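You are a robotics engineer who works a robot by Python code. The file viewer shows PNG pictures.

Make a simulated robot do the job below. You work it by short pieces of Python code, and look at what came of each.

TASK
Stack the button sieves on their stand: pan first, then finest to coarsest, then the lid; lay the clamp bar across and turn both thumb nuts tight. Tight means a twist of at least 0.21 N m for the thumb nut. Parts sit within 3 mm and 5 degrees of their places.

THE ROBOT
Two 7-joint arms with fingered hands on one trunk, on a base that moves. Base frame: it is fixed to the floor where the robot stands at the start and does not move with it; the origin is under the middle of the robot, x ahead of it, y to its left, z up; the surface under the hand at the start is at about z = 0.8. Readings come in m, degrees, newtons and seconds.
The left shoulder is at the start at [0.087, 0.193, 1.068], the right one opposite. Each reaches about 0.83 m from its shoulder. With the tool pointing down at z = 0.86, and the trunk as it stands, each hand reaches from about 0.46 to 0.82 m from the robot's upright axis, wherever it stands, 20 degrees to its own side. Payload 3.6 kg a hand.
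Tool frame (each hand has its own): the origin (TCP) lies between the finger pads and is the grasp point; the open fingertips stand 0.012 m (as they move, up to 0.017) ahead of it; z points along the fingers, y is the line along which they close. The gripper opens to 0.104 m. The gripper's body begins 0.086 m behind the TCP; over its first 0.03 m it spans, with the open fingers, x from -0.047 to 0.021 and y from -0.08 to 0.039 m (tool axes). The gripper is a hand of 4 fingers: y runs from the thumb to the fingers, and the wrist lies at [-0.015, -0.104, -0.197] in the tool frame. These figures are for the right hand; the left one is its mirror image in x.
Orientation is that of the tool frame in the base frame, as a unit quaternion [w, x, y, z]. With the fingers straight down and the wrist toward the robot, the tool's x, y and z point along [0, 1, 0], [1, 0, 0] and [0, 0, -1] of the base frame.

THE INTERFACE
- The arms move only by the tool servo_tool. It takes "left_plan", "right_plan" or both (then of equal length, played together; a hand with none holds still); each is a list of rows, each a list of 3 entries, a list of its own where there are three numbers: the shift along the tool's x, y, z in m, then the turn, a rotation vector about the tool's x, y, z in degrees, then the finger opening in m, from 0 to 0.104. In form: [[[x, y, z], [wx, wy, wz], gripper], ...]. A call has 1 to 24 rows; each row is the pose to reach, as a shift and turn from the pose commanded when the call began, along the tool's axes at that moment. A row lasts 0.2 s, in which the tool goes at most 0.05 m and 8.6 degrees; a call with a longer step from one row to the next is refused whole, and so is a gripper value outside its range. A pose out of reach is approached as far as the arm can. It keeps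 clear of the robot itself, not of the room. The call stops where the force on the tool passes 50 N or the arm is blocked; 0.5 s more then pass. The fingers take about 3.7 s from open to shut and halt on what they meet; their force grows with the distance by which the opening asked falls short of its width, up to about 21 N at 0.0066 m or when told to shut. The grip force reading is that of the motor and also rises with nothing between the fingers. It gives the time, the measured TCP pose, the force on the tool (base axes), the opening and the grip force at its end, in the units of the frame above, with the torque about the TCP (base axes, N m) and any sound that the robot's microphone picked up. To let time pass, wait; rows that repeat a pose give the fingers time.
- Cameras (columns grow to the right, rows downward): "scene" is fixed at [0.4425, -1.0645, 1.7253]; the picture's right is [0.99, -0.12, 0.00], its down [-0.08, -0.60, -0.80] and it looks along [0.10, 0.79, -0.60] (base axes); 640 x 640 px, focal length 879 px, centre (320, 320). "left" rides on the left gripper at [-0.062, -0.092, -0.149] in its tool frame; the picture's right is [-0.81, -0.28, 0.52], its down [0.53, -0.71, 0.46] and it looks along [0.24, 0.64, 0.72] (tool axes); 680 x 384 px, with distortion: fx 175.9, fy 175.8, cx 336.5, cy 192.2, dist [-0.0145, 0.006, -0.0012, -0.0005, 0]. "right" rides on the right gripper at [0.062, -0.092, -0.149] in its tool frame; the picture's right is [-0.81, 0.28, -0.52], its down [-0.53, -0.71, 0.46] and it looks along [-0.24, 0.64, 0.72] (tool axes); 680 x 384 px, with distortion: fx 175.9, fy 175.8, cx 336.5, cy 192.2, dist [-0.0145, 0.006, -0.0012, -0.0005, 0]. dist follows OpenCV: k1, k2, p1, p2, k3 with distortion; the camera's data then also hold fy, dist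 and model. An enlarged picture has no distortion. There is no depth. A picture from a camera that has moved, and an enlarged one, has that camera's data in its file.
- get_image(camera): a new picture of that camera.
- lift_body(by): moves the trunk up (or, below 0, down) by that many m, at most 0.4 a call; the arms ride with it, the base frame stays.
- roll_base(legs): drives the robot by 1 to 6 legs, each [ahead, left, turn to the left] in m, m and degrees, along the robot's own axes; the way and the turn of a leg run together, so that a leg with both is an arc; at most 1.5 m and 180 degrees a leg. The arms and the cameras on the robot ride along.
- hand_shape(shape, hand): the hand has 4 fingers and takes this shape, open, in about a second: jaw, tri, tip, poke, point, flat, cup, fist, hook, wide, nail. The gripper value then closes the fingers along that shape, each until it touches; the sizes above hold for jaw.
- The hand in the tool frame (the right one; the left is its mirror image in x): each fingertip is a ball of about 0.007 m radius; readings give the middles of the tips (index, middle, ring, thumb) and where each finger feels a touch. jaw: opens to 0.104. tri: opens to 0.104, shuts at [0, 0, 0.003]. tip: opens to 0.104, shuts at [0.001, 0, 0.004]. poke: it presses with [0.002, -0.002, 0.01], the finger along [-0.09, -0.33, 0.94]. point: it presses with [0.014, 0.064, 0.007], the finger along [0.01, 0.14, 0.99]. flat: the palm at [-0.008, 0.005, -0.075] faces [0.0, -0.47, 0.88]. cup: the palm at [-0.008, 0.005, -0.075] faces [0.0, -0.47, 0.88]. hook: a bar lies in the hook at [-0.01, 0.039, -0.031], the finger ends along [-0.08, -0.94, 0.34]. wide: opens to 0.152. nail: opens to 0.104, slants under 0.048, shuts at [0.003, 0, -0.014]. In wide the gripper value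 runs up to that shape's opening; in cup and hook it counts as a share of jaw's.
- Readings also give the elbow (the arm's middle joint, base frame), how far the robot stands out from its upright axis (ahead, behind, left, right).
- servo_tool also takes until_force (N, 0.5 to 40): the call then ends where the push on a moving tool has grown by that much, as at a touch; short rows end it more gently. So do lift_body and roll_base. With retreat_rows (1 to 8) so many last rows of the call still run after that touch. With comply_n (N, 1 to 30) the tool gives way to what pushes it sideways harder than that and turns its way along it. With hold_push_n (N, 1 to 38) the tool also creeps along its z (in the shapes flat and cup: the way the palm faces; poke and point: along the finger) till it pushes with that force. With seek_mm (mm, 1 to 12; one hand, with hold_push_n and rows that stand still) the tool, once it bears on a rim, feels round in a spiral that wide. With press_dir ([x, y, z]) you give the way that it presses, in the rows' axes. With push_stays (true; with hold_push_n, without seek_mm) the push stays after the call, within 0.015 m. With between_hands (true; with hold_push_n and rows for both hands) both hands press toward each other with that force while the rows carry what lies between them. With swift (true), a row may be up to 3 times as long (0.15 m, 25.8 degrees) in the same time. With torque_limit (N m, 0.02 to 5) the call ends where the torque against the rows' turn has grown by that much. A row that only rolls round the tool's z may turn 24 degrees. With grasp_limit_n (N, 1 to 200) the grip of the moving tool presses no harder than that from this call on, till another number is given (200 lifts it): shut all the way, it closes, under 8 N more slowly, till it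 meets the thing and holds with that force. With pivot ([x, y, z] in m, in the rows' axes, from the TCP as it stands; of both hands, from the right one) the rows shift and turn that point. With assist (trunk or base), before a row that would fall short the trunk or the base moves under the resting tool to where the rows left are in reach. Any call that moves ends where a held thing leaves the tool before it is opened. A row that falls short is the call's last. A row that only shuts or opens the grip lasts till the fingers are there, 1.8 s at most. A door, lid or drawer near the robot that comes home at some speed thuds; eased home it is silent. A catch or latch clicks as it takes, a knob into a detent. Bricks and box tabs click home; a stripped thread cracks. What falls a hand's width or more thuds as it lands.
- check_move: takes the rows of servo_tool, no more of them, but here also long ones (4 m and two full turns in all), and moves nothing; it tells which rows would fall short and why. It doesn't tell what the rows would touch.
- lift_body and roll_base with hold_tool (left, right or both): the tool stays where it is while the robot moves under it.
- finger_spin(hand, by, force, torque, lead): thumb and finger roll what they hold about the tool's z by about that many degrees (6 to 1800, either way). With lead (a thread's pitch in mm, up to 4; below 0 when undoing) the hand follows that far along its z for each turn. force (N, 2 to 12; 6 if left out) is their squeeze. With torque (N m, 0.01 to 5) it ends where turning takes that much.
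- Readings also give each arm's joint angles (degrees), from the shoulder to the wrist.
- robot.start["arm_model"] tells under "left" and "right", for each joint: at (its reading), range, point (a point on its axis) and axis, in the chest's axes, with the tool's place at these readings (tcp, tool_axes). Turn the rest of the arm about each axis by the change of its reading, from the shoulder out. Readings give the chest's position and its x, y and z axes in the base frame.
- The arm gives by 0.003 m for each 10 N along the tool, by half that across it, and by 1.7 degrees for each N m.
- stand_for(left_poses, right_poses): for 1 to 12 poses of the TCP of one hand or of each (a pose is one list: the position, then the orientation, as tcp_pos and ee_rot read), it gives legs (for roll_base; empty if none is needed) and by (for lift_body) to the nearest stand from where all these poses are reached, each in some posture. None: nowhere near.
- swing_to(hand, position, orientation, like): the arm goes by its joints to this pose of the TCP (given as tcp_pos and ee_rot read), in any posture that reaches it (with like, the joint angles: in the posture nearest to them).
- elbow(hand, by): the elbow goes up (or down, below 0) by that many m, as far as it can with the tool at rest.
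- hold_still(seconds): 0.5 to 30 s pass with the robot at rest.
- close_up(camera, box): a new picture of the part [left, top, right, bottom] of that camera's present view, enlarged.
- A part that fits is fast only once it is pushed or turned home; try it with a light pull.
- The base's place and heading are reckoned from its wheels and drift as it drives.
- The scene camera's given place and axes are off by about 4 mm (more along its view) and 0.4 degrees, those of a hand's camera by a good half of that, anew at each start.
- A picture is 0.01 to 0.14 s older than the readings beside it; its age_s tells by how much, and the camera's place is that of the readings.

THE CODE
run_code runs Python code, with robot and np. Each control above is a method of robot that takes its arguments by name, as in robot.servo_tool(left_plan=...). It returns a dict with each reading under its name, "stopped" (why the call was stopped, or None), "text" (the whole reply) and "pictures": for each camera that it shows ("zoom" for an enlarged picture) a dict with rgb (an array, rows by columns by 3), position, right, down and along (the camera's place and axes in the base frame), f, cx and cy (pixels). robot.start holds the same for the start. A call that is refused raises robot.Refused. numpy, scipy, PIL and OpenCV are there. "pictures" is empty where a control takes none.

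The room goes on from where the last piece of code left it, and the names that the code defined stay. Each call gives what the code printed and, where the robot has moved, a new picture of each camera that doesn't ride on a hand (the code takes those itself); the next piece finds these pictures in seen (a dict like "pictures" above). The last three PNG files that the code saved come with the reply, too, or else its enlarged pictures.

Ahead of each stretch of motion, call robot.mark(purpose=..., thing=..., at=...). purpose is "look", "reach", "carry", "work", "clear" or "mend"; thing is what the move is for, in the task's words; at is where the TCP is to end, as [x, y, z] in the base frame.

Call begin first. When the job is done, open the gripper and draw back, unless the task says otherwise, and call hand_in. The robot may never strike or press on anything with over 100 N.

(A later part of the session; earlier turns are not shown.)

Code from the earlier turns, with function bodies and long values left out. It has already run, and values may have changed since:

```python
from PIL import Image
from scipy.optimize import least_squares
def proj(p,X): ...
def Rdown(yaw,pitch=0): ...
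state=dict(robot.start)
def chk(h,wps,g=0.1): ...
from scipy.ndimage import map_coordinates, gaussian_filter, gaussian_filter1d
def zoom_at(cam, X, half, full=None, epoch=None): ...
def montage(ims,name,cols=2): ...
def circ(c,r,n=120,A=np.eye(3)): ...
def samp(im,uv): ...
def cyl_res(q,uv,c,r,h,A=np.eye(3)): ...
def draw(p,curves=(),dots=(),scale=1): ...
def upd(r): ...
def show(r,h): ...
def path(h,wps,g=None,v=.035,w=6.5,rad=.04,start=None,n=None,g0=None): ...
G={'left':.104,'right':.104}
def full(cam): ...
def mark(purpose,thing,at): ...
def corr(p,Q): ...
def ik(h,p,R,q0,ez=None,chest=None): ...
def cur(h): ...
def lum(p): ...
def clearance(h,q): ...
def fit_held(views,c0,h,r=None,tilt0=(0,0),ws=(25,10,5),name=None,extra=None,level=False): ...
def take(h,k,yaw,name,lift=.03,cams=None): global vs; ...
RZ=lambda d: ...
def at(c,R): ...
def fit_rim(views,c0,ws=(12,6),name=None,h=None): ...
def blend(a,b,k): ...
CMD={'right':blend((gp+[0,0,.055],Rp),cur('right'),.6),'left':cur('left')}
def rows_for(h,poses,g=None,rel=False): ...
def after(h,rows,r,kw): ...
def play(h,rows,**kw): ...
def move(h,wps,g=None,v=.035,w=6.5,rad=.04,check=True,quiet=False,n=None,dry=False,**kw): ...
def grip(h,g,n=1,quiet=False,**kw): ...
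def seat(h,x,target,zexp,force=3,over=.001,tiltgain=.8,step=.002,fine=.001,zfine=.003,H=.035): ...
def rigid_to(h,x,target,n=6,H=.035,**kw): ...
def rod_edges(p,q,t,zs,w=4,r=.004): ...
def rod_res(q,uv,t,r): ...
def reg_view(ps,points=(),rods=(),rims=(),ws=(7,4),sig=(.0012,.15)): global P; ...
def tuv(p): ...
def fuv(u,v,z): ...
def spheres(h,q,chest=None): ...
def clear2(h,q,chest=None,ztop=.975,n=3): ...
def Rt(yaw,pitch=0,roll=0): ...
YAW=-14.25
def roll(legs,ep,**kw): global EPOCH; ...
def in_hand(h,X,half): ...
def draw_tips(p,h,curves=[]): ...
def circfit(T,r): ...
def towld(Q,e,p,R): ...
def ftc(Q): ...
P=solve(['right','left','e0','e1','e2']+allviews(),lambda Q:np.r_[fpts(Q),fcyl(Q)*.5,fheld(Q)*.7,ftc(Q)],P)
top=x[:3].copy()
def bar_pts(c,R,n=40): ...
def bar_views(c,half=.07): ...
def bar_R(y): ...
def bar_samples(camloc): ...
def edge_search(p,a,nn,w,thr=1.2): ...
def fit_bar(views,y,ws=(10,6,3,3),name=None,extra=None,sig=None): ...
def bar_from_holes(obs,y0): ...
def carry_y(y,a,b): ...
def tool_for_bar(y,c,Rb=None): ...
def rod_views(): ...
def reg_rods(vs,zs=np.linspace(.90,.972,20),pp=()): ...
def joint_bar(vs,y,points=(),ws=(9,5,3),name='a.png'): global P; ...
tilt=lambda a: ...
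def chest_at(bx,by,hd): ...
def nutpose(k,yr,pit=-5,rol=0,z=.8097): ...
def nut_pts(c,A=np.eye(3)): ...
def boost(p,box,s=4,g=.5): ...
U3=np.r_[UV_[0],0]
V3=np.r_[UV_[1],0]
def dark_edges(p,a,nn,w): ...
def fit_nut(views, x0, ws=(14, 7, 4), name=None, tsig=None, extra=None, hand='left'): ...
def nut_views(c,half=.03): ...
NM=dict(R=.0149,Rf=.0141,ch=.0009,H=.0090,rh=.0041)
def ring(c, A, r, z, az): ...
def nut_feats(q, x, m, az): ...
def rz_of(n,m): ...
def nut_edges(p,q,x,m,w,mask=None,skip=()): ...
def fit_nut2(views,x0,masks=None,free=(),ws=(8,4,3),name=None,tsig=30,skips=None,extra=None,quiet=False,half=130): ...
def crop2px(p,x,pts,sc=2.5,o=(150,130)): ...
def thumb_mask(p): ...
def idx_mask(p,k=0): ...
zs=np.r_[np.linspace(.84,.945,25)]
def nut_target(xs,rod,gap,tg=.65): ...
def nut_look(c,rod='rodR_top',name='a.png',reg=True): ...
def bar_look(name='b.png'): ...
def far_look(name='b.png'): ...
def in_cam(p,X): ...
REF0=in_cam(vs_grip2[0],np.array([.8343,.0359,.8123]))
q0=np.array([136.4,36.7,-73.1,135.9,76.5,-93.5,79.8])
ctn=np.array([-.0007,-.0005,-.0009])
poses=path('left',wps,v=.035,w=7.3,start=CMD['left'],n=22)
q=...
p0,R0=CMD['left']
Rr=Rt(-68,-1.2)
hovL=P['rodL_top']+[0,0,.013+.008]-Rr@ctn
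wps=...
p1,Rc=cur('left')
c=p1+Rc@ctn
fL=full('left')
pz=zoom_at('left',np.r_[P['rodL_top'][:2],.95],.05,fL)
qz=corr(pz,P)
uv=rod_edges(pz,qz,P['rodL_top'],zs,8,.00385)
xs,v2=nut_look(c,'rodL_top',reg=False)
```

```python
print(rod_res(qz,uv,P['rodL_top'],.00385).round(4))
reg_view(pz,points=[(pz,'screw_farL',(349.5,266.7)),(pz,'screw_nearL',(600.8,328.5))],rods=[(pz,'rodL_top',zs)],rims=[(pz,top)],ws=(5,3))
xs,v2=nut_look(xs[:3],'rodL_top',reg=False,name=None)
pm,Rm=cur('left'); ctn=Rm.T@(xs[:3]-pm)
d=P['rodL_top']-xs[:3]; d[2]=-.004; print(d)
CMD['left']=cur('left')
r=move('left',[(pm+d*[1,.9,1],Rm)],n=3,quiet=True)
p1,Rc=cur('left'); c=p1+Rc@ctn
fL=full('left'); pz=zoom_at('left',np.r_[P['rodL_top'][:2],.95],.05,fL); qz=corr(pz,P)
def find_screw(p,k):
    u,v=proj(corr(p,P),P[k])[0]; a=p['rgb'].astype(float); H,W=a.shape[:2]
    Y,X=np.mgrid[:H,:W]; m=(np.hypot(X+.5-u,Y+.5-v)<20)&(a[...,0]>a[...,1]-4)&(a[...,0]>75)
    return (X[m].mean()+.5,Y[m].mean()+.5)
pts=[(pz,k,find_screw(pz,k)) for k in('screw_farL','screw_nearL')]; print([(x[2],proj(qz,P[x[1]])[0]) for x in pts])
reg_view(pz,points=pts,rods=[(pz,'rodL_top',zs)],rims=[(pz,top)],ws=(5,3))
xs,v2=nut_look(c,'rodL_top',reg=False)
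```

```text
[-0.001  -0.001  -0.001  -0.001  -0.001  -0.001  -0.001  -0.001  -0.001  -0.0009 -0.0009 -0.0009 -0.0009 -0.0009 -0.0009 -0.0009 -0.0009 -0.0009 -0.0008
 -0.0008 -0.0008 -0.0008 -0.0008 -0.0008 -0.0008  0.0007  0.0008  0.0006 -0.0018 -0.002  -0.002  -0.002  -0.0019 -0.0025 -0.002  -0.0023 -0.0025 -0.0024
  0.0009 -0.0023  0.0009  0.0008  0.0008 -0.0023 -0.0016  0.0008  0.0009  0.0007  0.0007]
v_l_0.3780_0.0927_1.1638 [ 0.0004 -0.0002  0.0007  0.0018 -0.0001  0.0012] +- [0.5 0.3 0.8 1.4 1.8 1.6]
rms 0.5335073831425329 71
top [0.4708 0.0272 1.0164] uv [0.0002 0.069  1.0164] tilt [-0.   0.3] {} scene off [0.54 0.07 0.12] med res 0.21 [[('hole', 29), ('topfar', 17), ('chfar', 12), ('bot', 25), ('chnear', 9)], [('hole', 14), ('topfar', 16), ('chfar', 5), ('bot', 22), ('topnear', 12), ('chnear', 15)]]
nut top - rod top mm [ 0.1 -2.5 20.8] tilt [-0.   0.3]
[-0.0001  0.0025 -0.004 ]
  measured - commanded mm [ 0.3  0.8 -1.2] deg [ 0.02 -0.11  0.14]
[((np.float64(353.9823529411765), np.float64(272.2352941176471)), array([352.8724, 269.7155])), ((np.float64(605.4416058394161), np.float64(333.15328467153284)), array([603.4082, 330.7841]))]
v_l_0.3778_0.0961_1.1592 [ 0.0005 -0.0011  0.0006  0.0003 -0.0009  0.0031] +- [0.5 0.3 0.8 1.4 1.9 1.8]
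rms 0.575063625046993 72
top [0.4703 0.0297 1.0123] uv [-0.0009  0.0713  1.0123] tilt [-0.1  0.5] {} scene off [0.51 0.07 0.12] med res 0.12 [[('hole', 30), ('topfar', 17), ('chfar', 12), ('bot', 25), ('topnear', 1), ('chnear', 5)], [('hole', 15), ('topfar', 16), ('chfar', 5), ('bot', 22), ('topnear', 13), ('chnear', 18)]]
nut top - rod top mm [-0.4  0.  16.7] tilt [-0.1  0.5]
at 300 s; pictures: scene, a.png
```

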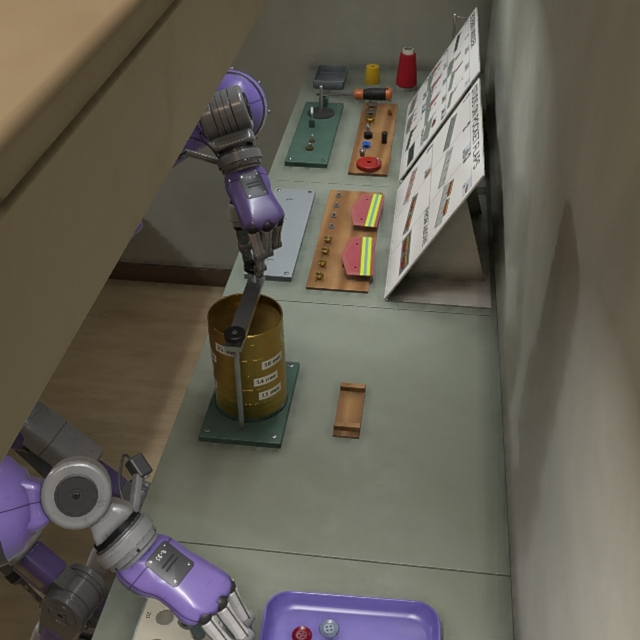

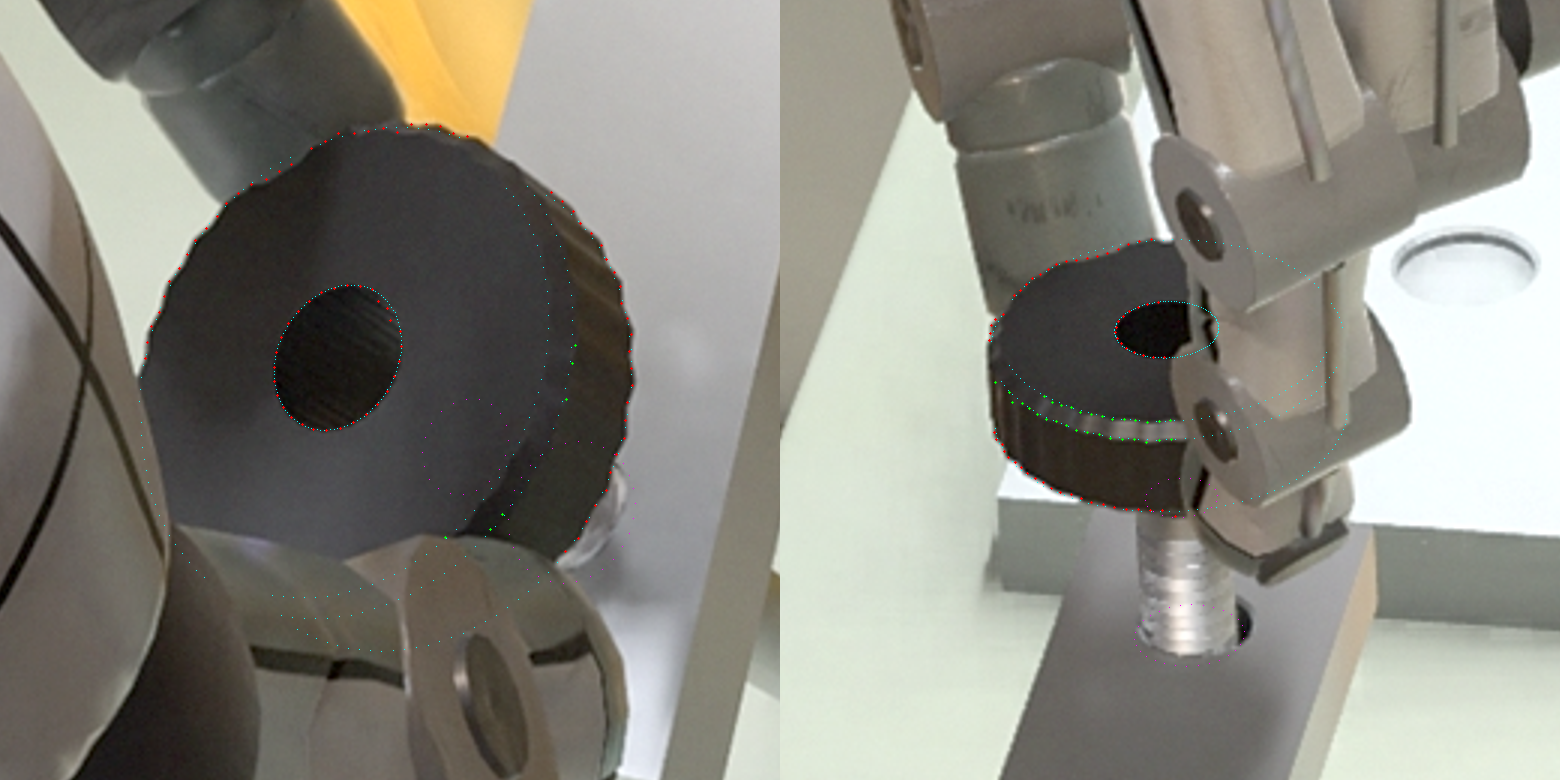

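```python
pm,Rm=cur('left'); ctn=Rm.T@(xs[:3]-pm)
p0,R0=CMD['left']
poses=[(p0+np.array([.0005,0,0])*min(1,k/2)-[0,0,.0012*k],R0) for k in range(1,15)]
r=play('left',rows_for('left',poses),until_force=2.5); show(r,'left')
def nut_lookL(c,name='a.png'):
    fL=full('left'); pz=zoom_at('left',np.r_[P['rodL_top'][:2],.95],.05,fL)
    pts=[(pz,k,find_screw(pz,k)) for k in('screw_farL','screw_nearL')]; pts=[x for x in pts if np.isfinite(x[2][0])]
    reg_view(pz,points=pts,rods=[(pz,'rodL_top',zs)],rims=[(pz,top)],ws=(5,3))
    return nut_look(c,'rodL_top',reg=False,name=name)
p1,Rc=cur('left'); xs,v2=nut_lookL(p1+Rc@ctn); print(p1,Rc.T@(xs[:3]-p1))
```

```text
stopped: stopped in row 14 (left hand): the force on the tool changed by as much as was asked; the commanded pose now lies on the row's line, as far along as the tool got
  t: 303.1
  left_tcp_pos: [0.4711, 0.032, 0.9989]
  left_ee_rot: [0.009, 0.98, 0.197, 0.001]
  left_contact_force: [-0.6, 0.1, 0.6]
  left_torque: [0.01, 0.02, 0.03]
  left_finger_gap: 0.0246
  left_grip_force: 10.2
  left_shape: tip
  left_fingertips: [[-0.0002, 0.0177, 0.0038], [0.0086, -0.0033, -0.0578], [0.0248, -0.0036, -0.0662], [0.0001, -0.0204, 0.0032]]
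  left_touch: [[-0.0005, 0.0141, 0.0038], -, -, [0.0003, -0.0151, 0.0029]]
  left_joint angles: [134.2, 77.2, -68.1, 140.4, 99.9, -73.3, 26.3]
  left_elbow: [0.4362, 0.4114, 1.0956]
  left joints allow a turn about the tool's z of: [200.0, -10.0]
  robot x, y, heading: [0.0578, 0.0472, -25.9]
  chest position: [0.1231, 0.0149, 1.0778]
  stopped in row 14 (left hand): the force on the tool changed by as much as was asked; the commanded pose now lies on the row's line, as far along as the tool got
v_l_0.3782_0.0957_1.1456 [ 0.0003 -0.0011  0.0006 -0.0006 -0.0003  0.0036] +- [0.5 0.3 0.8 1.5 1.9 1.9]
rms 0.5715955216372113 68
top [0.4706 0.0298 0.9995] uv [-0.0006  0.0714  0.9995] tilt [-0.1  0.3] {} scene off [0.51 0.1  0.16] med res 0.22 [[('hole', 23), ('topfar', 19), ('chfar', 13), ('bot', 20), ('topnear', 1), ('chnear', 5)], [('hole', 14), ('topfar', 16), ('chfar', 5), ('bot', 22), ('topnear', 12), ('chnear', 16)]]
nut top - rod top mm [-0.1  0.1  3.9] tilt [-0.1  0.3]
[0.4713 0.0307 0.9987] [-0.0005  0.0008 -0.001 ]
at 303 s; pictures: scene, a.png
```

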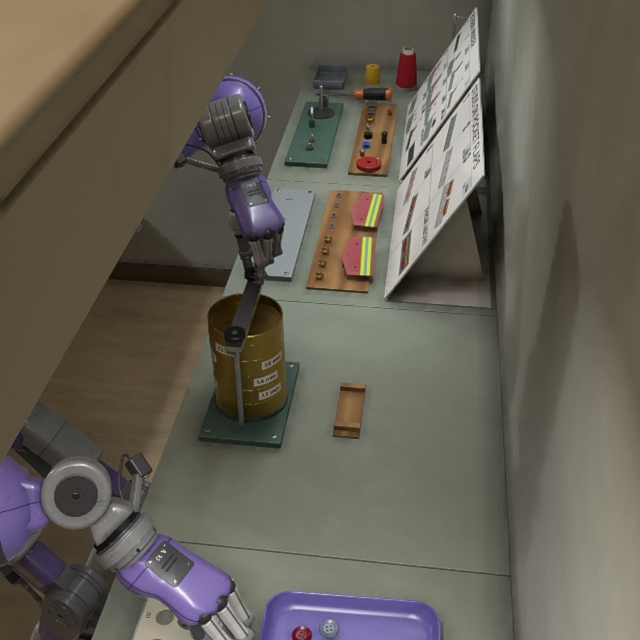

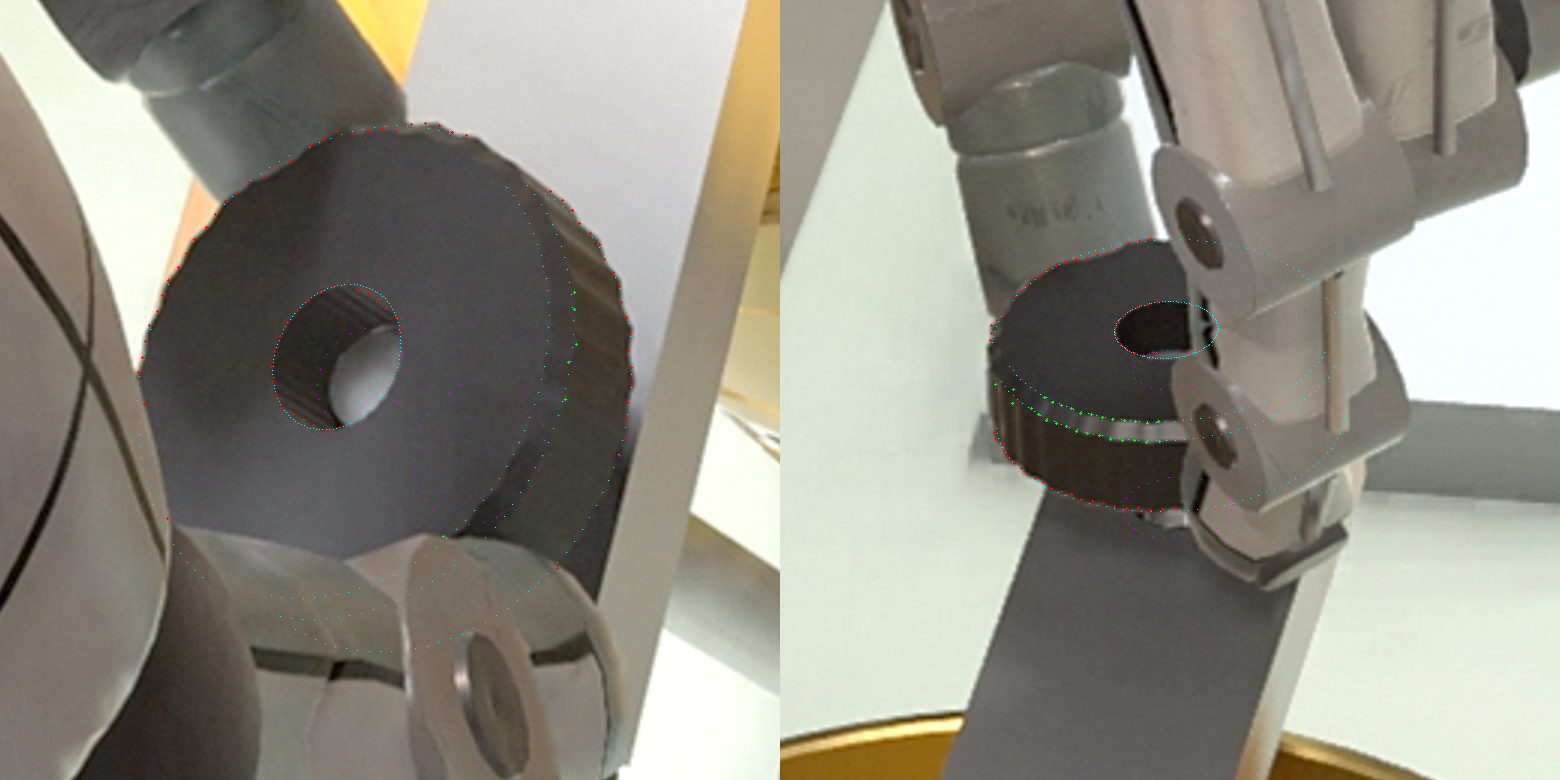

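```python
mark('work','thumb nut',cur('left')[0]-[0,0,.0035])
r=upd(robot.finger_spin(hand='left',by=1100,force=7,torque=0.08,lead=1.1)); show(r,'left')
CMD['left']=cur('left'); G['left']=state['left_finger_gap']
xs,v2=nut_lookL(np.r_[P['rodL_top'][:2],.996]); p1,Rc=cur('left'); print(p1,Rc.T@(xs[:3]-p1))
bar_look()
```

```text
stopped: the twist at the wrist rose to the torque asked for
  t: 356.6
  left_tcp_pos: [0.4717, 0.031, 0.9961]
  left_ee_rot: [0.009, 0.98, 0.197, 0.001]
  left_contact_force: [0.5, -0.8, -0.1]
  left_torque: [0.02, -0.02, 0.0]
  left_finger_gap: 0.0271
  left_grip_force: 0.0
  left_shape: tip
  left_fingertips: [[-0.0092, 0.0215, 0.0041], [0.0087, -0.0031, -0.0512], [0.0251, -0.0063, -0.0588], [0.0088, -0.022, 0.0026]]
  left_joint angles: [133.7, 77.4, -68.3, 140.6, 99.5, -72.9, 26.3]
  left_elbow: [0.4348, 0.4102, 1.0944]
  robot x, y, heading: [0.0578, 0.0473, -25.9]
  chest position: [0.1232, 0.0149, 1.0778]
  fingers rolled: 1067.0
  strokes: 27
  stopped: the twist at the wrist rose to the torque asked for
v_l_0.3797_0.0949_1.1438 [ 0.0019 -0.0001  0.0007  0.0008 -0.0006  0.0028] +- [0.5 0.3 0.8 1.5 1.9 1.8]
rms 0.5425743619488945 70
top [0.4706 0.0299 0.9943] uv [-0.0007  0.0715  0.9943] tilt [-0.2  0.2] {} scene off [0.59 0.08 0.15] med res 0.24 [[('hole', 19), ('topfar', 18), ('chfar', 19), ('bot', 22), ('topnear', 1), ('chnear', 5)], [('topfar', 9), ('chfar', 10), ('bot', 23), ('topnear', 9), ('chnear', 15)]]
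nut top - rod top mm [-0.   0.2 -1.3] tilt [-0.2  0.2]
[0.4719 0.0297 0.9959] [-0.0006 -0.0005  0.0014]
at 357 s; pictures: scene, a.png, b.png
```

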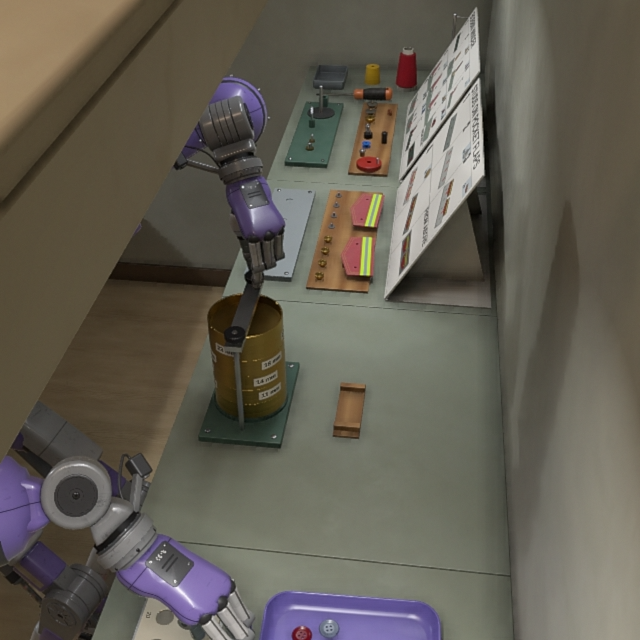

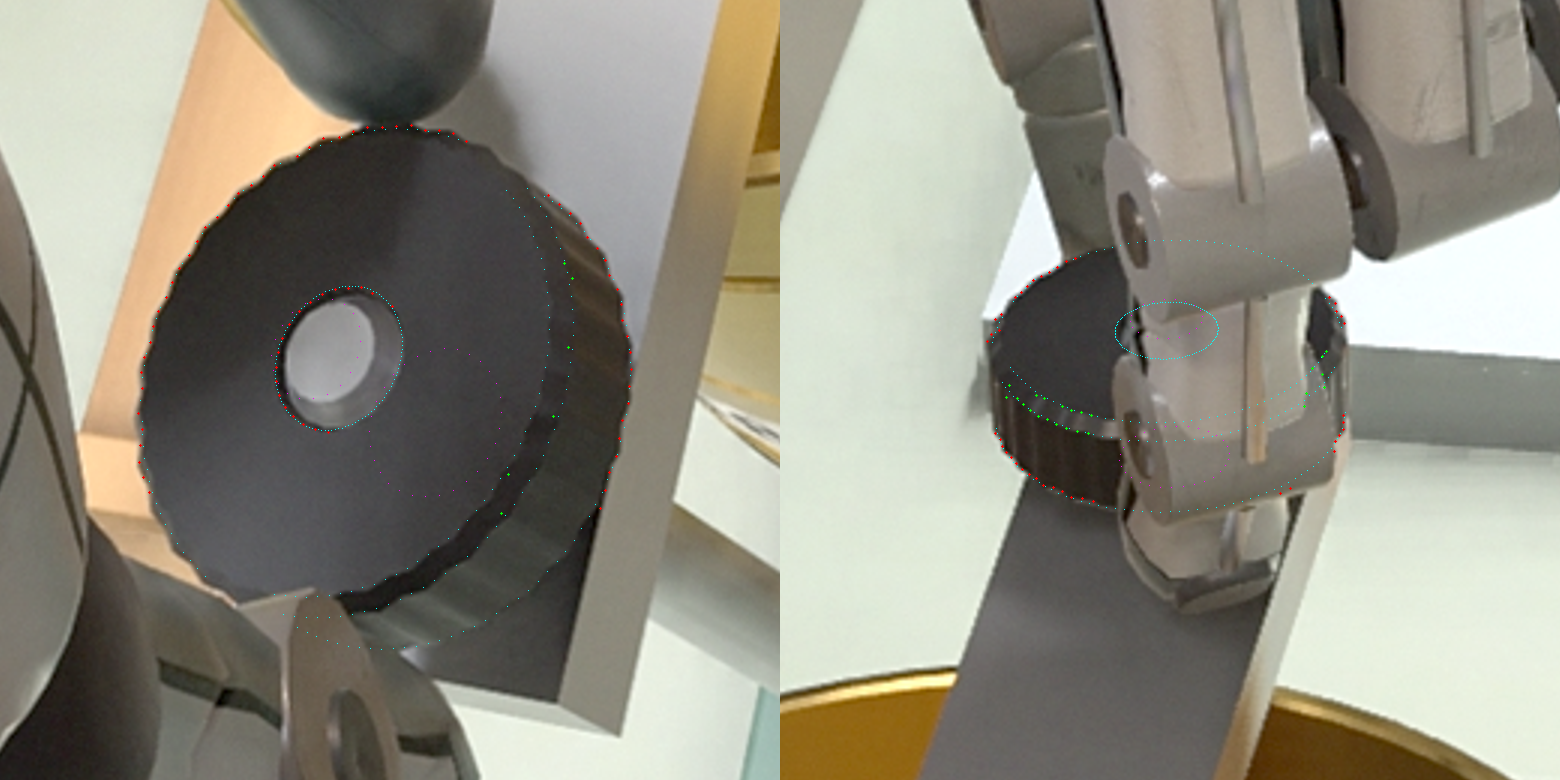

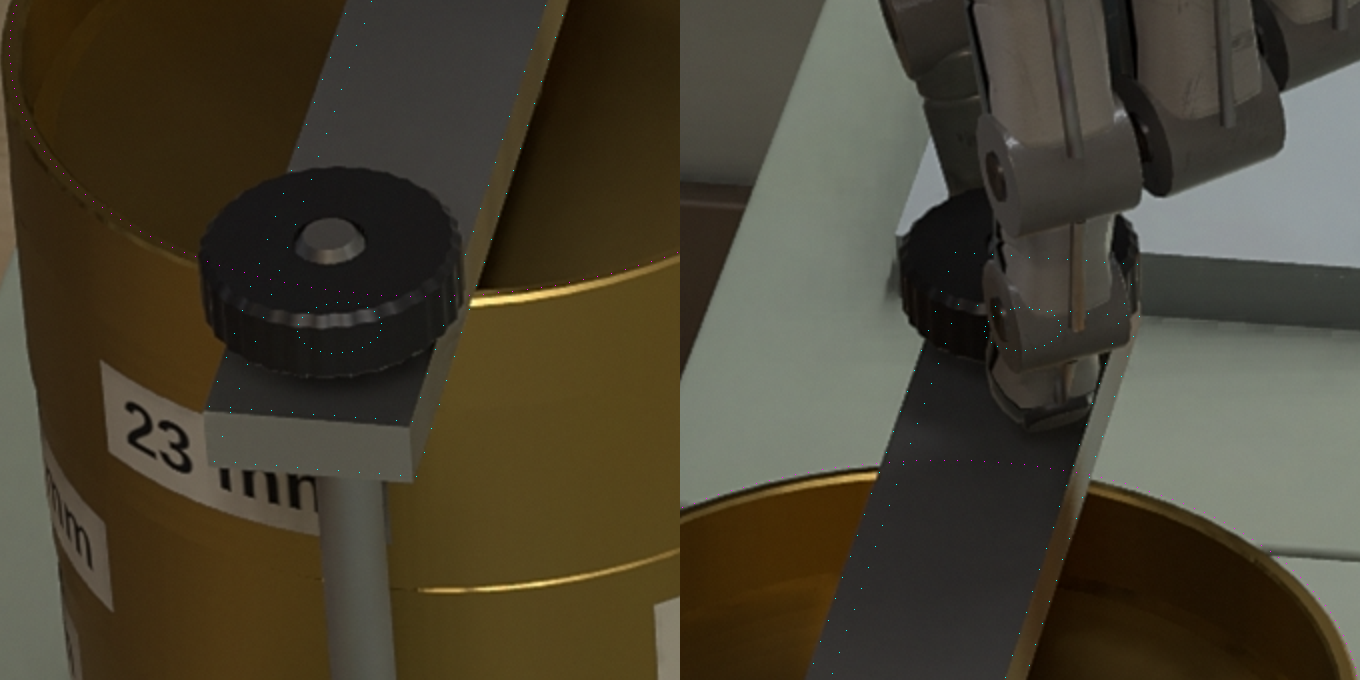

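```python
def knurl_phase(p,x,cam_mask=None):
    # radius against world azimuth along the far silhouette of the top face
    q=corr(p,P); c=x[:3]; az=np.radians(np.arange(0,360,1.)); v=q['position']-c; a0=np.arctan2(v[1],v[0]); ok=np.cos(az-a0)<-.1
    Lg=np.log(p['rgb'].astype(float).mean(2)+8); rs=np.linspace(.0125,.0162,75)
    U=np.stack([proj(q,ring(c,np.eye(3),r,0,az[ok])) for r in rs],1); L=samp(Lg,U); gr=gaussian_filter1d(L,3,axis=1,order=1); rr=rs[gr.argmax(1)]
    a=np.unwrap(np.sort((az[ok]-a0)%(2*np.pi))); o=np.argsort((az[ok]-a0)%(2*np.pi)); rr=rr[o]; rr=np.clip(rr-gaussian_filter1d(rr,10),-.0005,.0005)
    return {n:(round(abs((rr*np.exp(1j*n*az[ok][o])).mean())*1e6),round(np.degrees(np.angle((rr*np.exp(1j*n*az[ok][o])).mean()))/n,1)) for n in(20,22,24,26,28,30)}
print(knurl_phase(v2[0],np.r_[.4706,.0299,.9943]))
pm,Rm=cur('left')
r=play('left',rows_for('left',[(pm+[-.0003,0,-.0011],Rm)],g=.033,rel=True),grasp_limit_n=200); print(cur('left')[0],state['left_fingertips'])
r=upd(robot.finger_spin(hand='left',by=180,force=12,torque=0.3,lead=0.5)); show(r,'left')
CMD['left']=cur('left'); G['left']=state['left_finger_gap']
xs,v2=nut_lookL(np.r_[P['rodL_top'][:2],.9943]); p1,Rc=cur('left'); print(p1,Rc.T@(xs[:3]-p1))
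bar_look()
```

```text
{20: (22, np.float64(5.2)), 22: (17, np.float64(-2.1)), 24: (20, np.float64(3.4)), 26: (16, np.float64(5.6)), 28: (39, np.float64(-5.1)), 30: (48, np.float64(5.1))}
  measured - commanded mm [-0.  -0.5 -0.2] deg [0. 0. 0.]
[0.4716 0.0292 0.9946] [[0.0005, 0.0244, 0.0039], [0.0088, -0.003, -0.0481], [0.0256, -0.0068, -0.0555], [0.0, -0.0237, 0.0035]]
stopped: it turns too hard, or the strokes slip, at about 0.28 N m
  t: 419.8
  left_tcp_pos: [0.4785, 0.0299, 1.0044]
  left_ee_rot: [0.01, 0.989, 0.145, 0.008]
  left_contact_force: [1.2, -1.8, 0.0]
  left_torque: [-0.01, 0.01, 0.01]
  left_finger_gap: 0.0453
  left_grip_force: 0.0
  left_shape: tip
  left_fingertips: [[-0.0003, 0.0291, 0.0041], [0.0084, -0.0036, -0.047], [0.0256, -0.0068, -0.0555], [-0.0003, -0.0307, 0.0033]]
  left_joint angles: [124.1, 75.5, -57.5, 137.1, 102.1, -75.1, 17.9]
  left_elbow: [0.4445, 0.4013, 1.0837]
  robot x, y, heading: [0.0578, 0.0473, -25.9]
  chest position: [0.123, 0.0149, 1.0778]
  fingers rolled: 168.0
  strokes: 7
  stopped: it turns too hard, or the strokes slip, at about 0.28 N m
v_l_0.3909_0.1039_1.1502 [-0.0025  0.0007 -0.0015 -0.0002  0.0019 -0.0072] +- [0.6 0.4 1.  2.1 2.5 3.1]
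rms 2.0018753122816295 61
top [0.4722 0.0308 0.9942] uv [0.0007 0.0728 0.9942] tilt [-0.2 -0.2] {} scene off [-1.11 -0.12 -0.21] med res 0.27 [[('hole', 3), ('topfar', 6), ('chfar', 9), ('bot', 3), ('topnear', 15), ('chnear', 2)], [('hole', 8), ('topfar', 26), ('chfar', 5), ('bot', 31), ('topnear', 22), ('chnear', 27)]]
nut top - rod top mm [-0.1  1.  -1.8] tilt [-0.2 -0.2]
[0.4787 0.0285 1.0042] [-0.0068 -0.0045  0.0101]
at 420 s; pictures: scene, a.png, b.png
```

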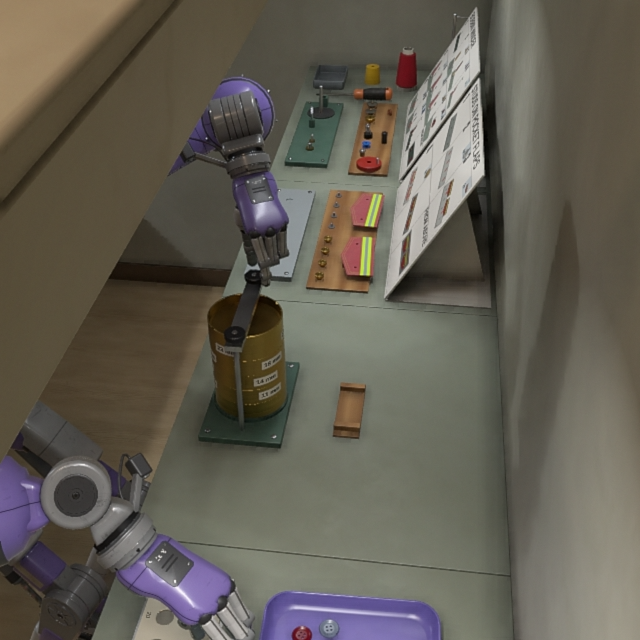

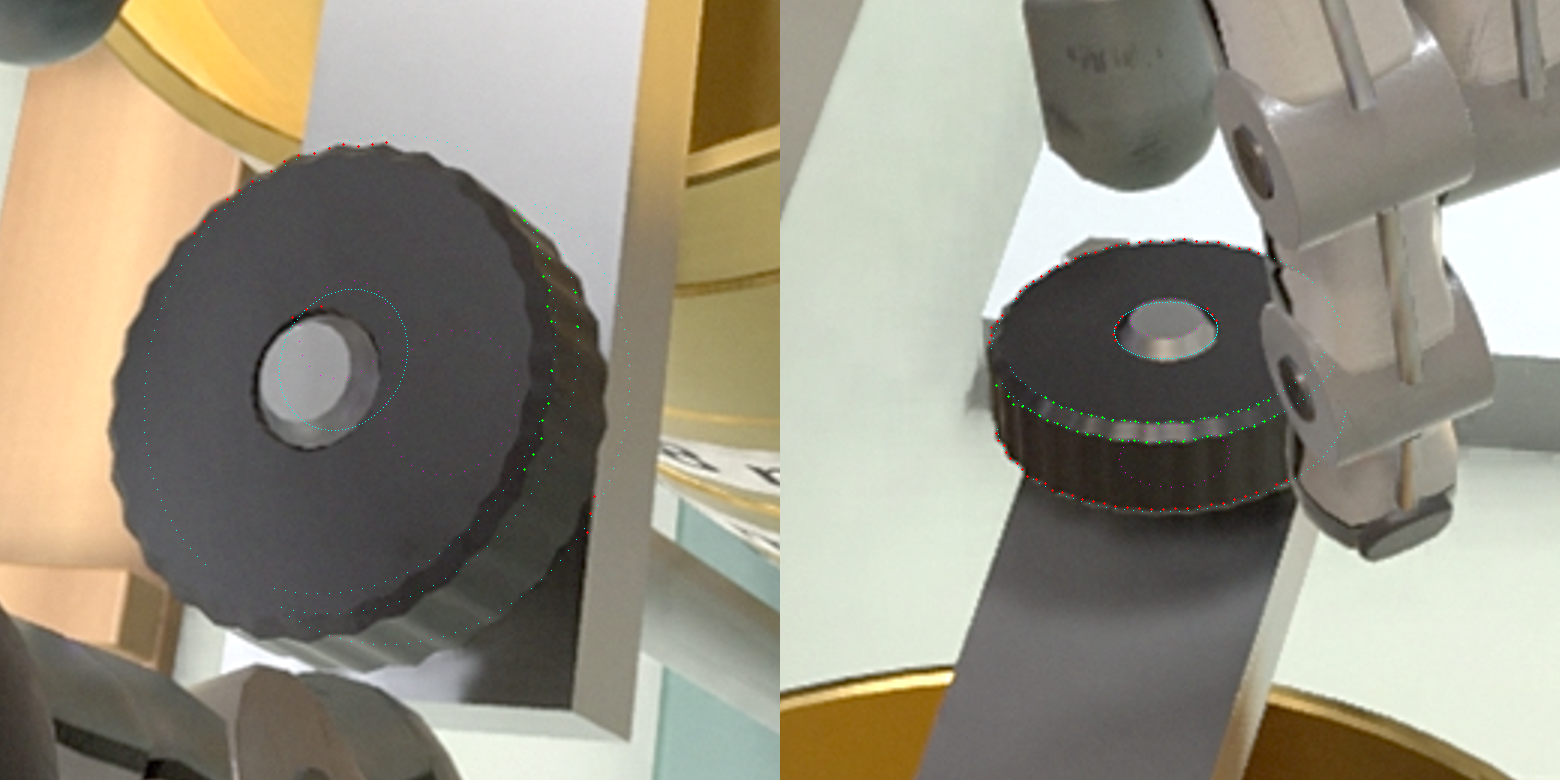

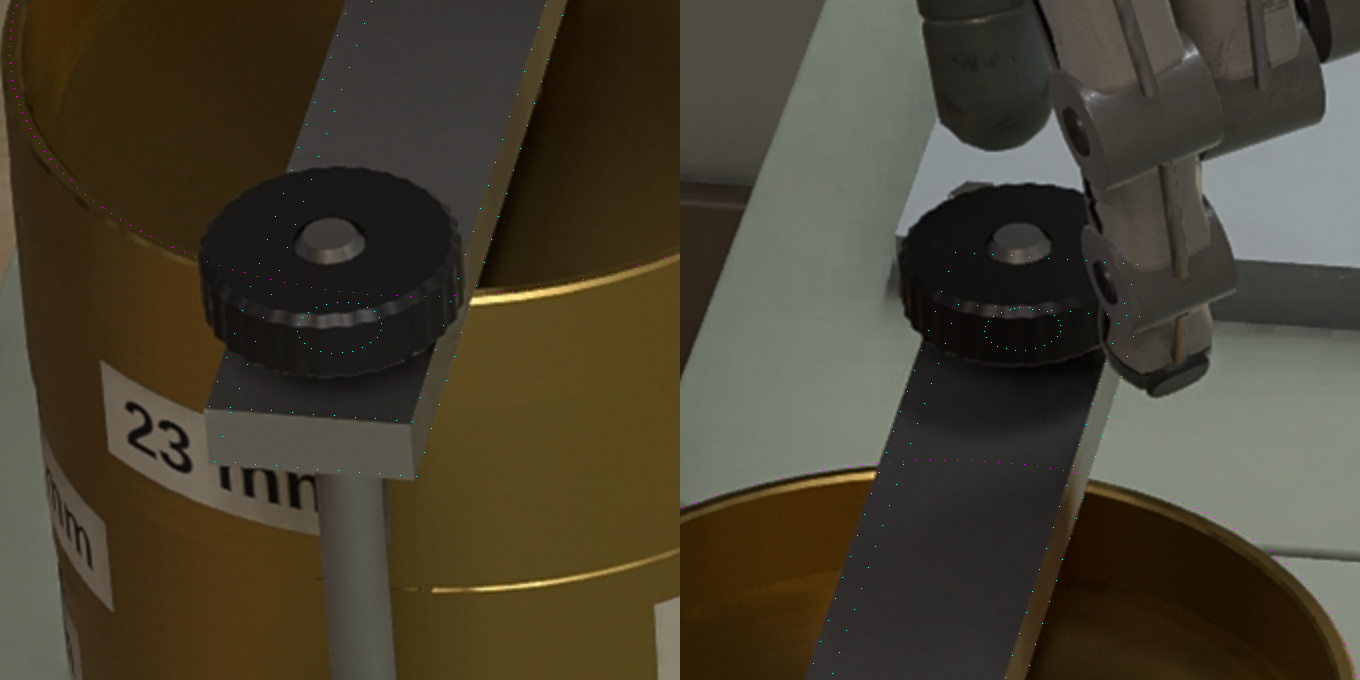

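```python
def nut_shot(k,n=3):
    ps=[zoom_at('scene',P[k]-[0,0,.01],.025) for _ in range(n)]
    p=dict(ps[0]); p['f32']=np.mean([x['rgb'].astype(float) for x in ps],0); p['rgb']=p['f32'].astype(np.uint8); return p
def nut_height(p,k,mask=None,z0=.9945):
    q=corr(p,P); x=np.r_[P[k][:2],z0,0,0]
    for w in(5,3):
        E=nut_edges(p,q,x,NM,w,mask,skip=('hole',))
        f=lambda y:np.concatenate([cyl_res(q,uv,np.r_[y[0],x[1],y[1]+rz_of(n,NM)[1]],rz_of(n,NM)[0],1e-7)/.0002 for n,uv in E])
        y=least_squares(f,x[[0,2]],loss='cauchy',x_scale=1e-3).x; x[0],x[2]=y
    return x
def knurl(p,x,lo=-75,hi=20):
    # brightness along the near chamfer against azimuth
    q=corr(p,P); v=q['position']-x[:3]; a0=np.arctan2(v[1],v[0]); az=a0+np.radians(np.arange(lo,hi,.5))
    L=np.log(p['rgb'].astype(float).mean(2)+8)
    s=np.mean([samp(L,proj(q,ring(x[:3],np.eye(3),NM['Rf']+(NM['R']-NM['Rf'])*t,-NM['ch']*t,az))) for t in(.35,.5,.65)],0); s=s-gaussian_filter1d(s,14)
    return np.degrees(az),s
def crop_nut(p,k,s=4,h=85):
    u,v=proj(corr(p,P),P[k]-[0,0,.006])[0]; a=np.clip((p['rgb']/130.)**.7*255,0,255).astype(np.uint8)
    return Image.fromarray(a).crop((int(u-h),int(v-h*.8),int(u+h),int(v+h*.8))).resize((2*h*s,int(1.6*h*s)),Image.BICUBIC)
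SH={'L0':nut_shot('rodL_top'),'R0':nut_shot('rodR_top')}
xL=nut_height(SH['L0'],'rodL_top',[idx_mask(SH['L0'])]); xR=nut_height(SH['R0'],'rodR_top'); print((xL[:3]-P['rodL_top'])*1000,(xR[:3]-P['rodR_top'])*1000)
for k,x in(('L0',xL),('R0',xR)):
    a,s=knurl(SH[k],x,-70,25 if k=='L0' else 70); print(k,{n:(round(abs((s*np.exp(1j*n*np.radians(a))).mean())*1000),round(float(np.degrees(np.angle((s*np.exp(1j*n*np.radians(a))).mean()))/n),1)) for n in(24,26,28,29,30,31,32,36)})
montage([crop_nut(SH['L0'],'rodL_top'),crop_nut(SH['R0'],'rodR_top')],'a.png')
print(r['text'])
```

```text
[-0.0983  0.     -1.2139] [-0.1068  0.     -1.1331]
L0 {24: (56, -1.9), 26: (35, 4.1), 28: (6, -0.5), 29: (12, -2.2), 30: (12, -5.0), 31: (7, 5.7), 32: (20, 3.9), 36: (48, 1.6)}
R0 {24: (35, 0.0), 26: (44, 5.7), 28: (18, 0.6), 29: (20, -0.5), 30: (20, -2.2), 31: (23, -3.2), 32: (38, -5.2), 36: (27, 3.8)}
t: 419.8
left_tcp_pos: [0.4785, 0.0299, 1.0044]
left_ee_rot: [0.01, 0.989, 0.145, 0.008]
left_contact_force: [1.2, -1.8, 0.0]
left_torque: [-0.01, 0.01, 0.01]
left_finger_gap: 0.0453
left_grip_force: 0.0
left_shape: tip
left_fingertips: [[-0.0003, 0.0291, 0.0041], [0.0084, -0.0036, -0.047], [0.0256, -0.0068, -0.0555], [-0.0003, -0.0307, 0.0033]]
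left_joint angles: [124.1, 75.5, -57.5, 137.1, 102.1, -75.1, 17.9]
left_elbow: [0.4445, 0.4013, 1.0837]
right_tcp_pos: [0.4014, -0.5145, 0.8949]
right_ee_rot: [0.092, 0.878, 0.467, 0.049]
right_contact_force: [0.6, 0.0, 0.1]
right_torque: [0.04, 0.01, 0.0]
right_finger_gap: 0.0374
right_grip_force: 0.1
right_shape: wide
right_fingertips: [[0.006, 0.0274, 0.0043], [-0.0113, 0.0261, 0.0041], [-0.0273, 0.0272, -0.0006], [0.0003, -0.0261, 0.0036]]
right_joint angles: [132.9, 81.8, -99.5, 118.5, -129.0, 56.3, -122.4]
right_elbow: [-0.0147, -0.4704, 1.0767]
trunk travel left (down, up): [-0.297, 0.239]
robot x, y, heading: [0.0578, 0.0473, -25.9]
stands out: [0.607, 0.285, 0.558, 0.564]
chest position: [0.123, 0.0149, 1.0778]
chest axes: [[0.7417, -0.3616, -0.5649], [0.4382, 0.8989, 0.0], [0.5078, -0.2476, 0.8251]]
fingers rolled: 168.0
strokes: 7
stopped: it turns too hard, or the strokes slip, at about 0.28 N m
at 420 s; pictures: a.png
```

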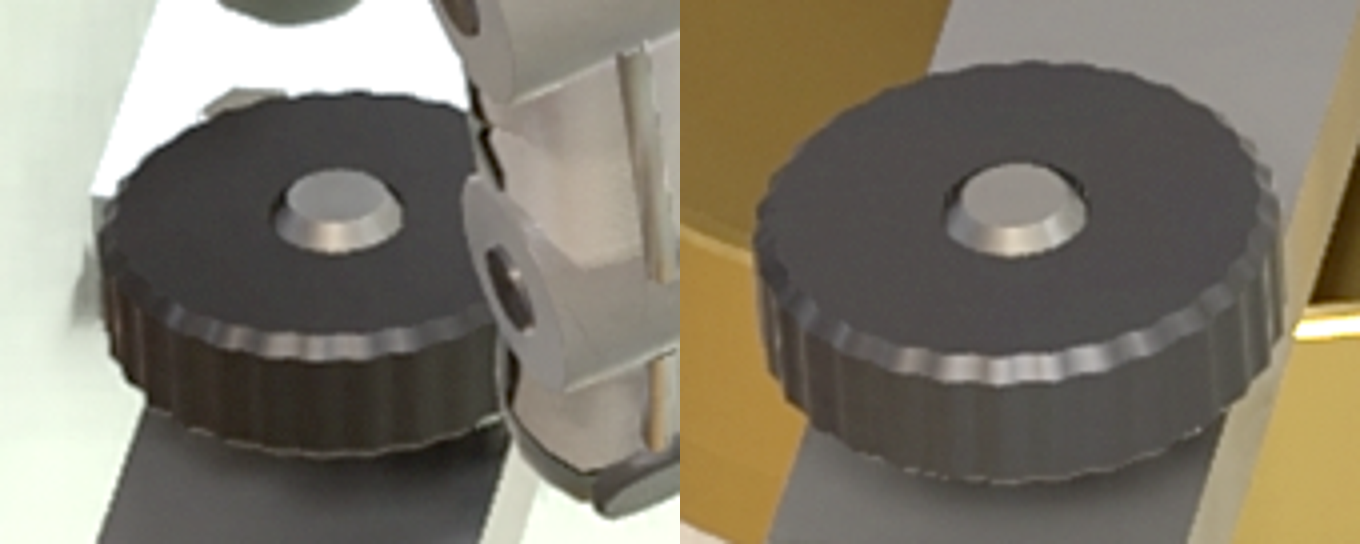

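```python
tL=np.array([.4714,.0298,.9943]); RL_=Rt(-69,-.8)
mark('reach','thumb nut',tL)
r=move('left',[(tL+[0,0,.005],RL_),(tL,RL_)],g=.038,n=5)
p1,Rc=cur('left')
v2=nut_views(P['rodL_top']-[0,0,.01],.025)
def off_grip(k,z=.9945):
    p1,Rc=cur('left'); p=zoom_at('left',P[k]-[0,0,.01],.025,full('left'))
    xc,_,_=fit_nut2([p],np.r_[P[k][:2],z,0,0],[[thumb_mask(p)]],tsig=.3,skips=[('hole',)],ws=(10,5,3),quiet=True,name='b.png')
    q=corr(p,P); Mq=np.array([q['right'],q['down'],q['along']])
    v=xc[:3]-q['position']; X=q['position']+v*(z-q['position'][2])/v[2]
    print('nut top in tool by camera',(Rc.T@Mq.T@(in_cam(p,X)-REF0)+[-.0007,-.0006,-.0007]).round(4),(Rc.T@Mq.T@(in_cam(p,xc[:3])-REF0)+[-.0007,-.0006,-.0007]).round(4),'by reading',(Rc.T@(np.r_[P[k][:2],z]-p1)).round(4))
off_grip('rodL_top')
```

```text
measured - commanded mm [-0.8  0.6 -0.3] deg [-0.18  0.23 -0.12]
stopped: None
  t: 421.0
  left_tcp_pos: [0.4704, 0.0317, 0.9942]
  left_ee_rot: [0.008, 0.982, 0.186, -0.001]
  left_contact_force: [0.5, 0.4, 0.2]
  left_torque: [0.0, 0.01, 0.02]
  left_finger_gap: 0.0387
  left_grip_force: 0.1
  left_shape: tip
  left_fingertips: [[-0.0003, 0.0255, 0.0038], [0.0087, -0.0034, -0.0485], [0.0256, -0.0068, -0.0555], [-0.0001, -0.0281, 0.0034]]
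  left_joint angles: [123.7, 76.2, -57.9, 140.3, 99.2, -75.2, 25.4]
  left_elbow: [0.4405, 0.4033, 1.0807]
  left joints allow a turn about the tool's z of: [200.0, -10.0]
  robot x, y, heading: [0.0578, 0.0473, -25.9]
  chest position: [0.1232, 0.0149, 1.0778]
nut top in tool by camera [0.0001 0.0001 0.0004] [-0.0004 -0.0007 -0.0009] by reading [ 0.0003  0.0008 -0.0005]
at 421 s; pictures: scene, b.png
```

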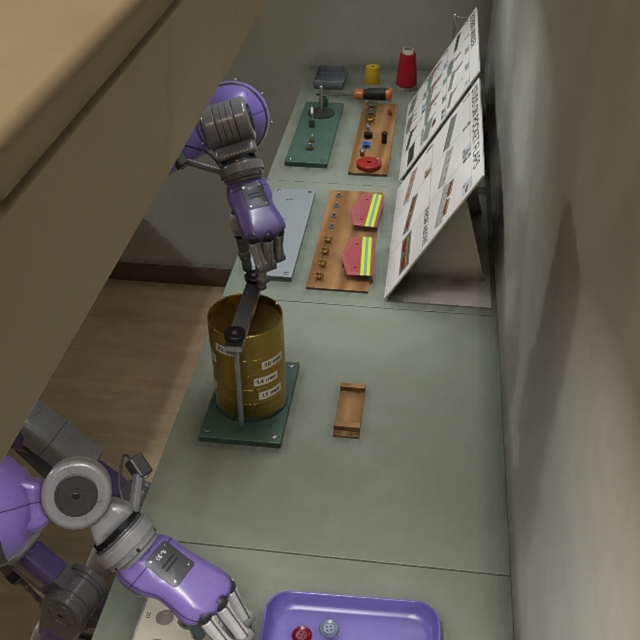

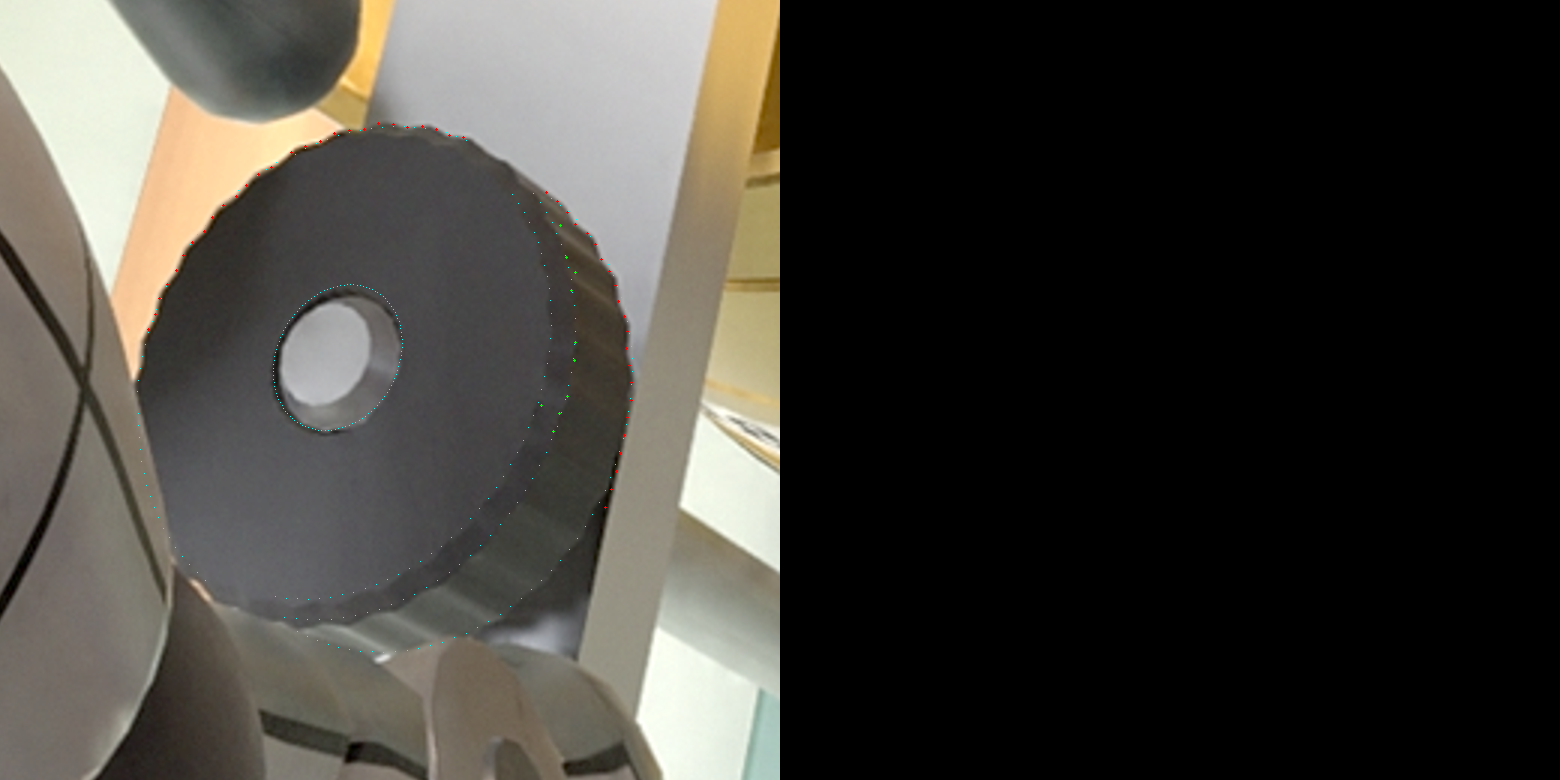

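```python
def brief(r):
    print(r['stopped'],'| yaw %.1f'%np.degrees(np.arctan2(cur('left')[1][1,1],cur('left')[1][0,1])),'p',cur('left')[0].round(4),'F',r['left_contact_force'],r.get('left_mean force'),'T',r['left_torque'],'grip',r['left_grip_force'],r['left_finger_gap'])
    print('    ',[l for l in r['text'].split('\n') if l.startswith(('left_touch','left_fingertips','sound','heard')) or 'sound' in l])
mark('work','thumb nut',tL)
r=grip('left',0,n=4,quiet=True,grasp_limit_n=200); brief(r)
SH['L1']=nut_shot('rodL_top'); LV1=zoom_at('left',P['rodL_top']-[0,0,.01],.025,full('left'))
def twist(deg,step,lim):
    p0,R0=CMD['left']; n=int(round(deg/step)); ax=R0.T@[0,0,-1.]
    rows=[[[0,0,0],[float(a) for a in ax*step*k],0] for k in range(1,n+1)]
    r=play('left',rows,torque_limit=lim); brief(r); return r
r=twist(20,2,.28)
SH['L2']=nut_shot('rodL_top'); LV2=zoom_at('left',P['rodL_top']-[0,0,.01],.025,full('left'))
r=upd(robot.hold_still(seconds=.5)); brief(r)
montage([crop_nut(SH['L1'],'rodL_top'),crop_nut(SH['L2'],'rodL_top'),crop_nut(LV1,'rodL_top',3,113),crop_nut(LV2,'rodL_top',3,113)],'a.png')
```

```text
measured - commanded mm [0.7 0.1 0.9] deg [-0.    0.17  0.26]
None | yaw -68.8 p [0.4718 0.0301 0.9951] F [1.7, 2.2, 0.9] [0.3, 0.89, 0.0] T [-0.03, 0.04, 0.16] grip 20.8 0.0228
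     ['left_fingertips: [[-0.0035, 0.0174, 0.0037], [0.0077, -0.004, -0.0551], [0.0248, -0.0069, -0.0623], [0.0002, -0.0202, 0.0034]]', 'left_touch: [[-0.0022, 0.0138, 0.0039], -, -, [0.0002, -0.0145, 0.0032]]']
  measured - commanded mm [-1.7  0.2 -1. ] deg [-0.09  0.14  0.08]
None | yaw -89.0 p [0.4694 0.0302 0.9932] F [-5.2, 0.5, -1.3] None T [0.01, 0.01, 0.11] grip 21.3 0.0228
     ['left_fingertips: [[-0.0035, 0.0174, 0.0037], [0.008, -0.0021, -0.0586], [0.0246, -0.0035, -0.066], [-0.0031, -0.0193, 0.0029]]', 'left_touch: [[-0.0018, 0.0128, 0.0035], -, -, [-0.0021, -0.0151, 0.003]]']
None | yaw -89.0 p [0.4694 0.0302 0.9932] F [-4.6, -0.2, -1.1] [-4.61, 0.72, 0.35] T [0.01, 0.01, 0.09] grip 21.1 0.0228
     ['left_fingertips: [[-0.0035, 0.0174, 0.0037], [0.008, -0.0021, -0.0586], [0.0246, -0.0035, -0.066], [-0.0031, -0.0193, 0.0029]]', 'left_touch: [[-0.0023, 0.0126, 0.0037], -, -, [-0.0021, -0.015, 0.0035]]']
at 426 s; pictures: scene, a.png
```

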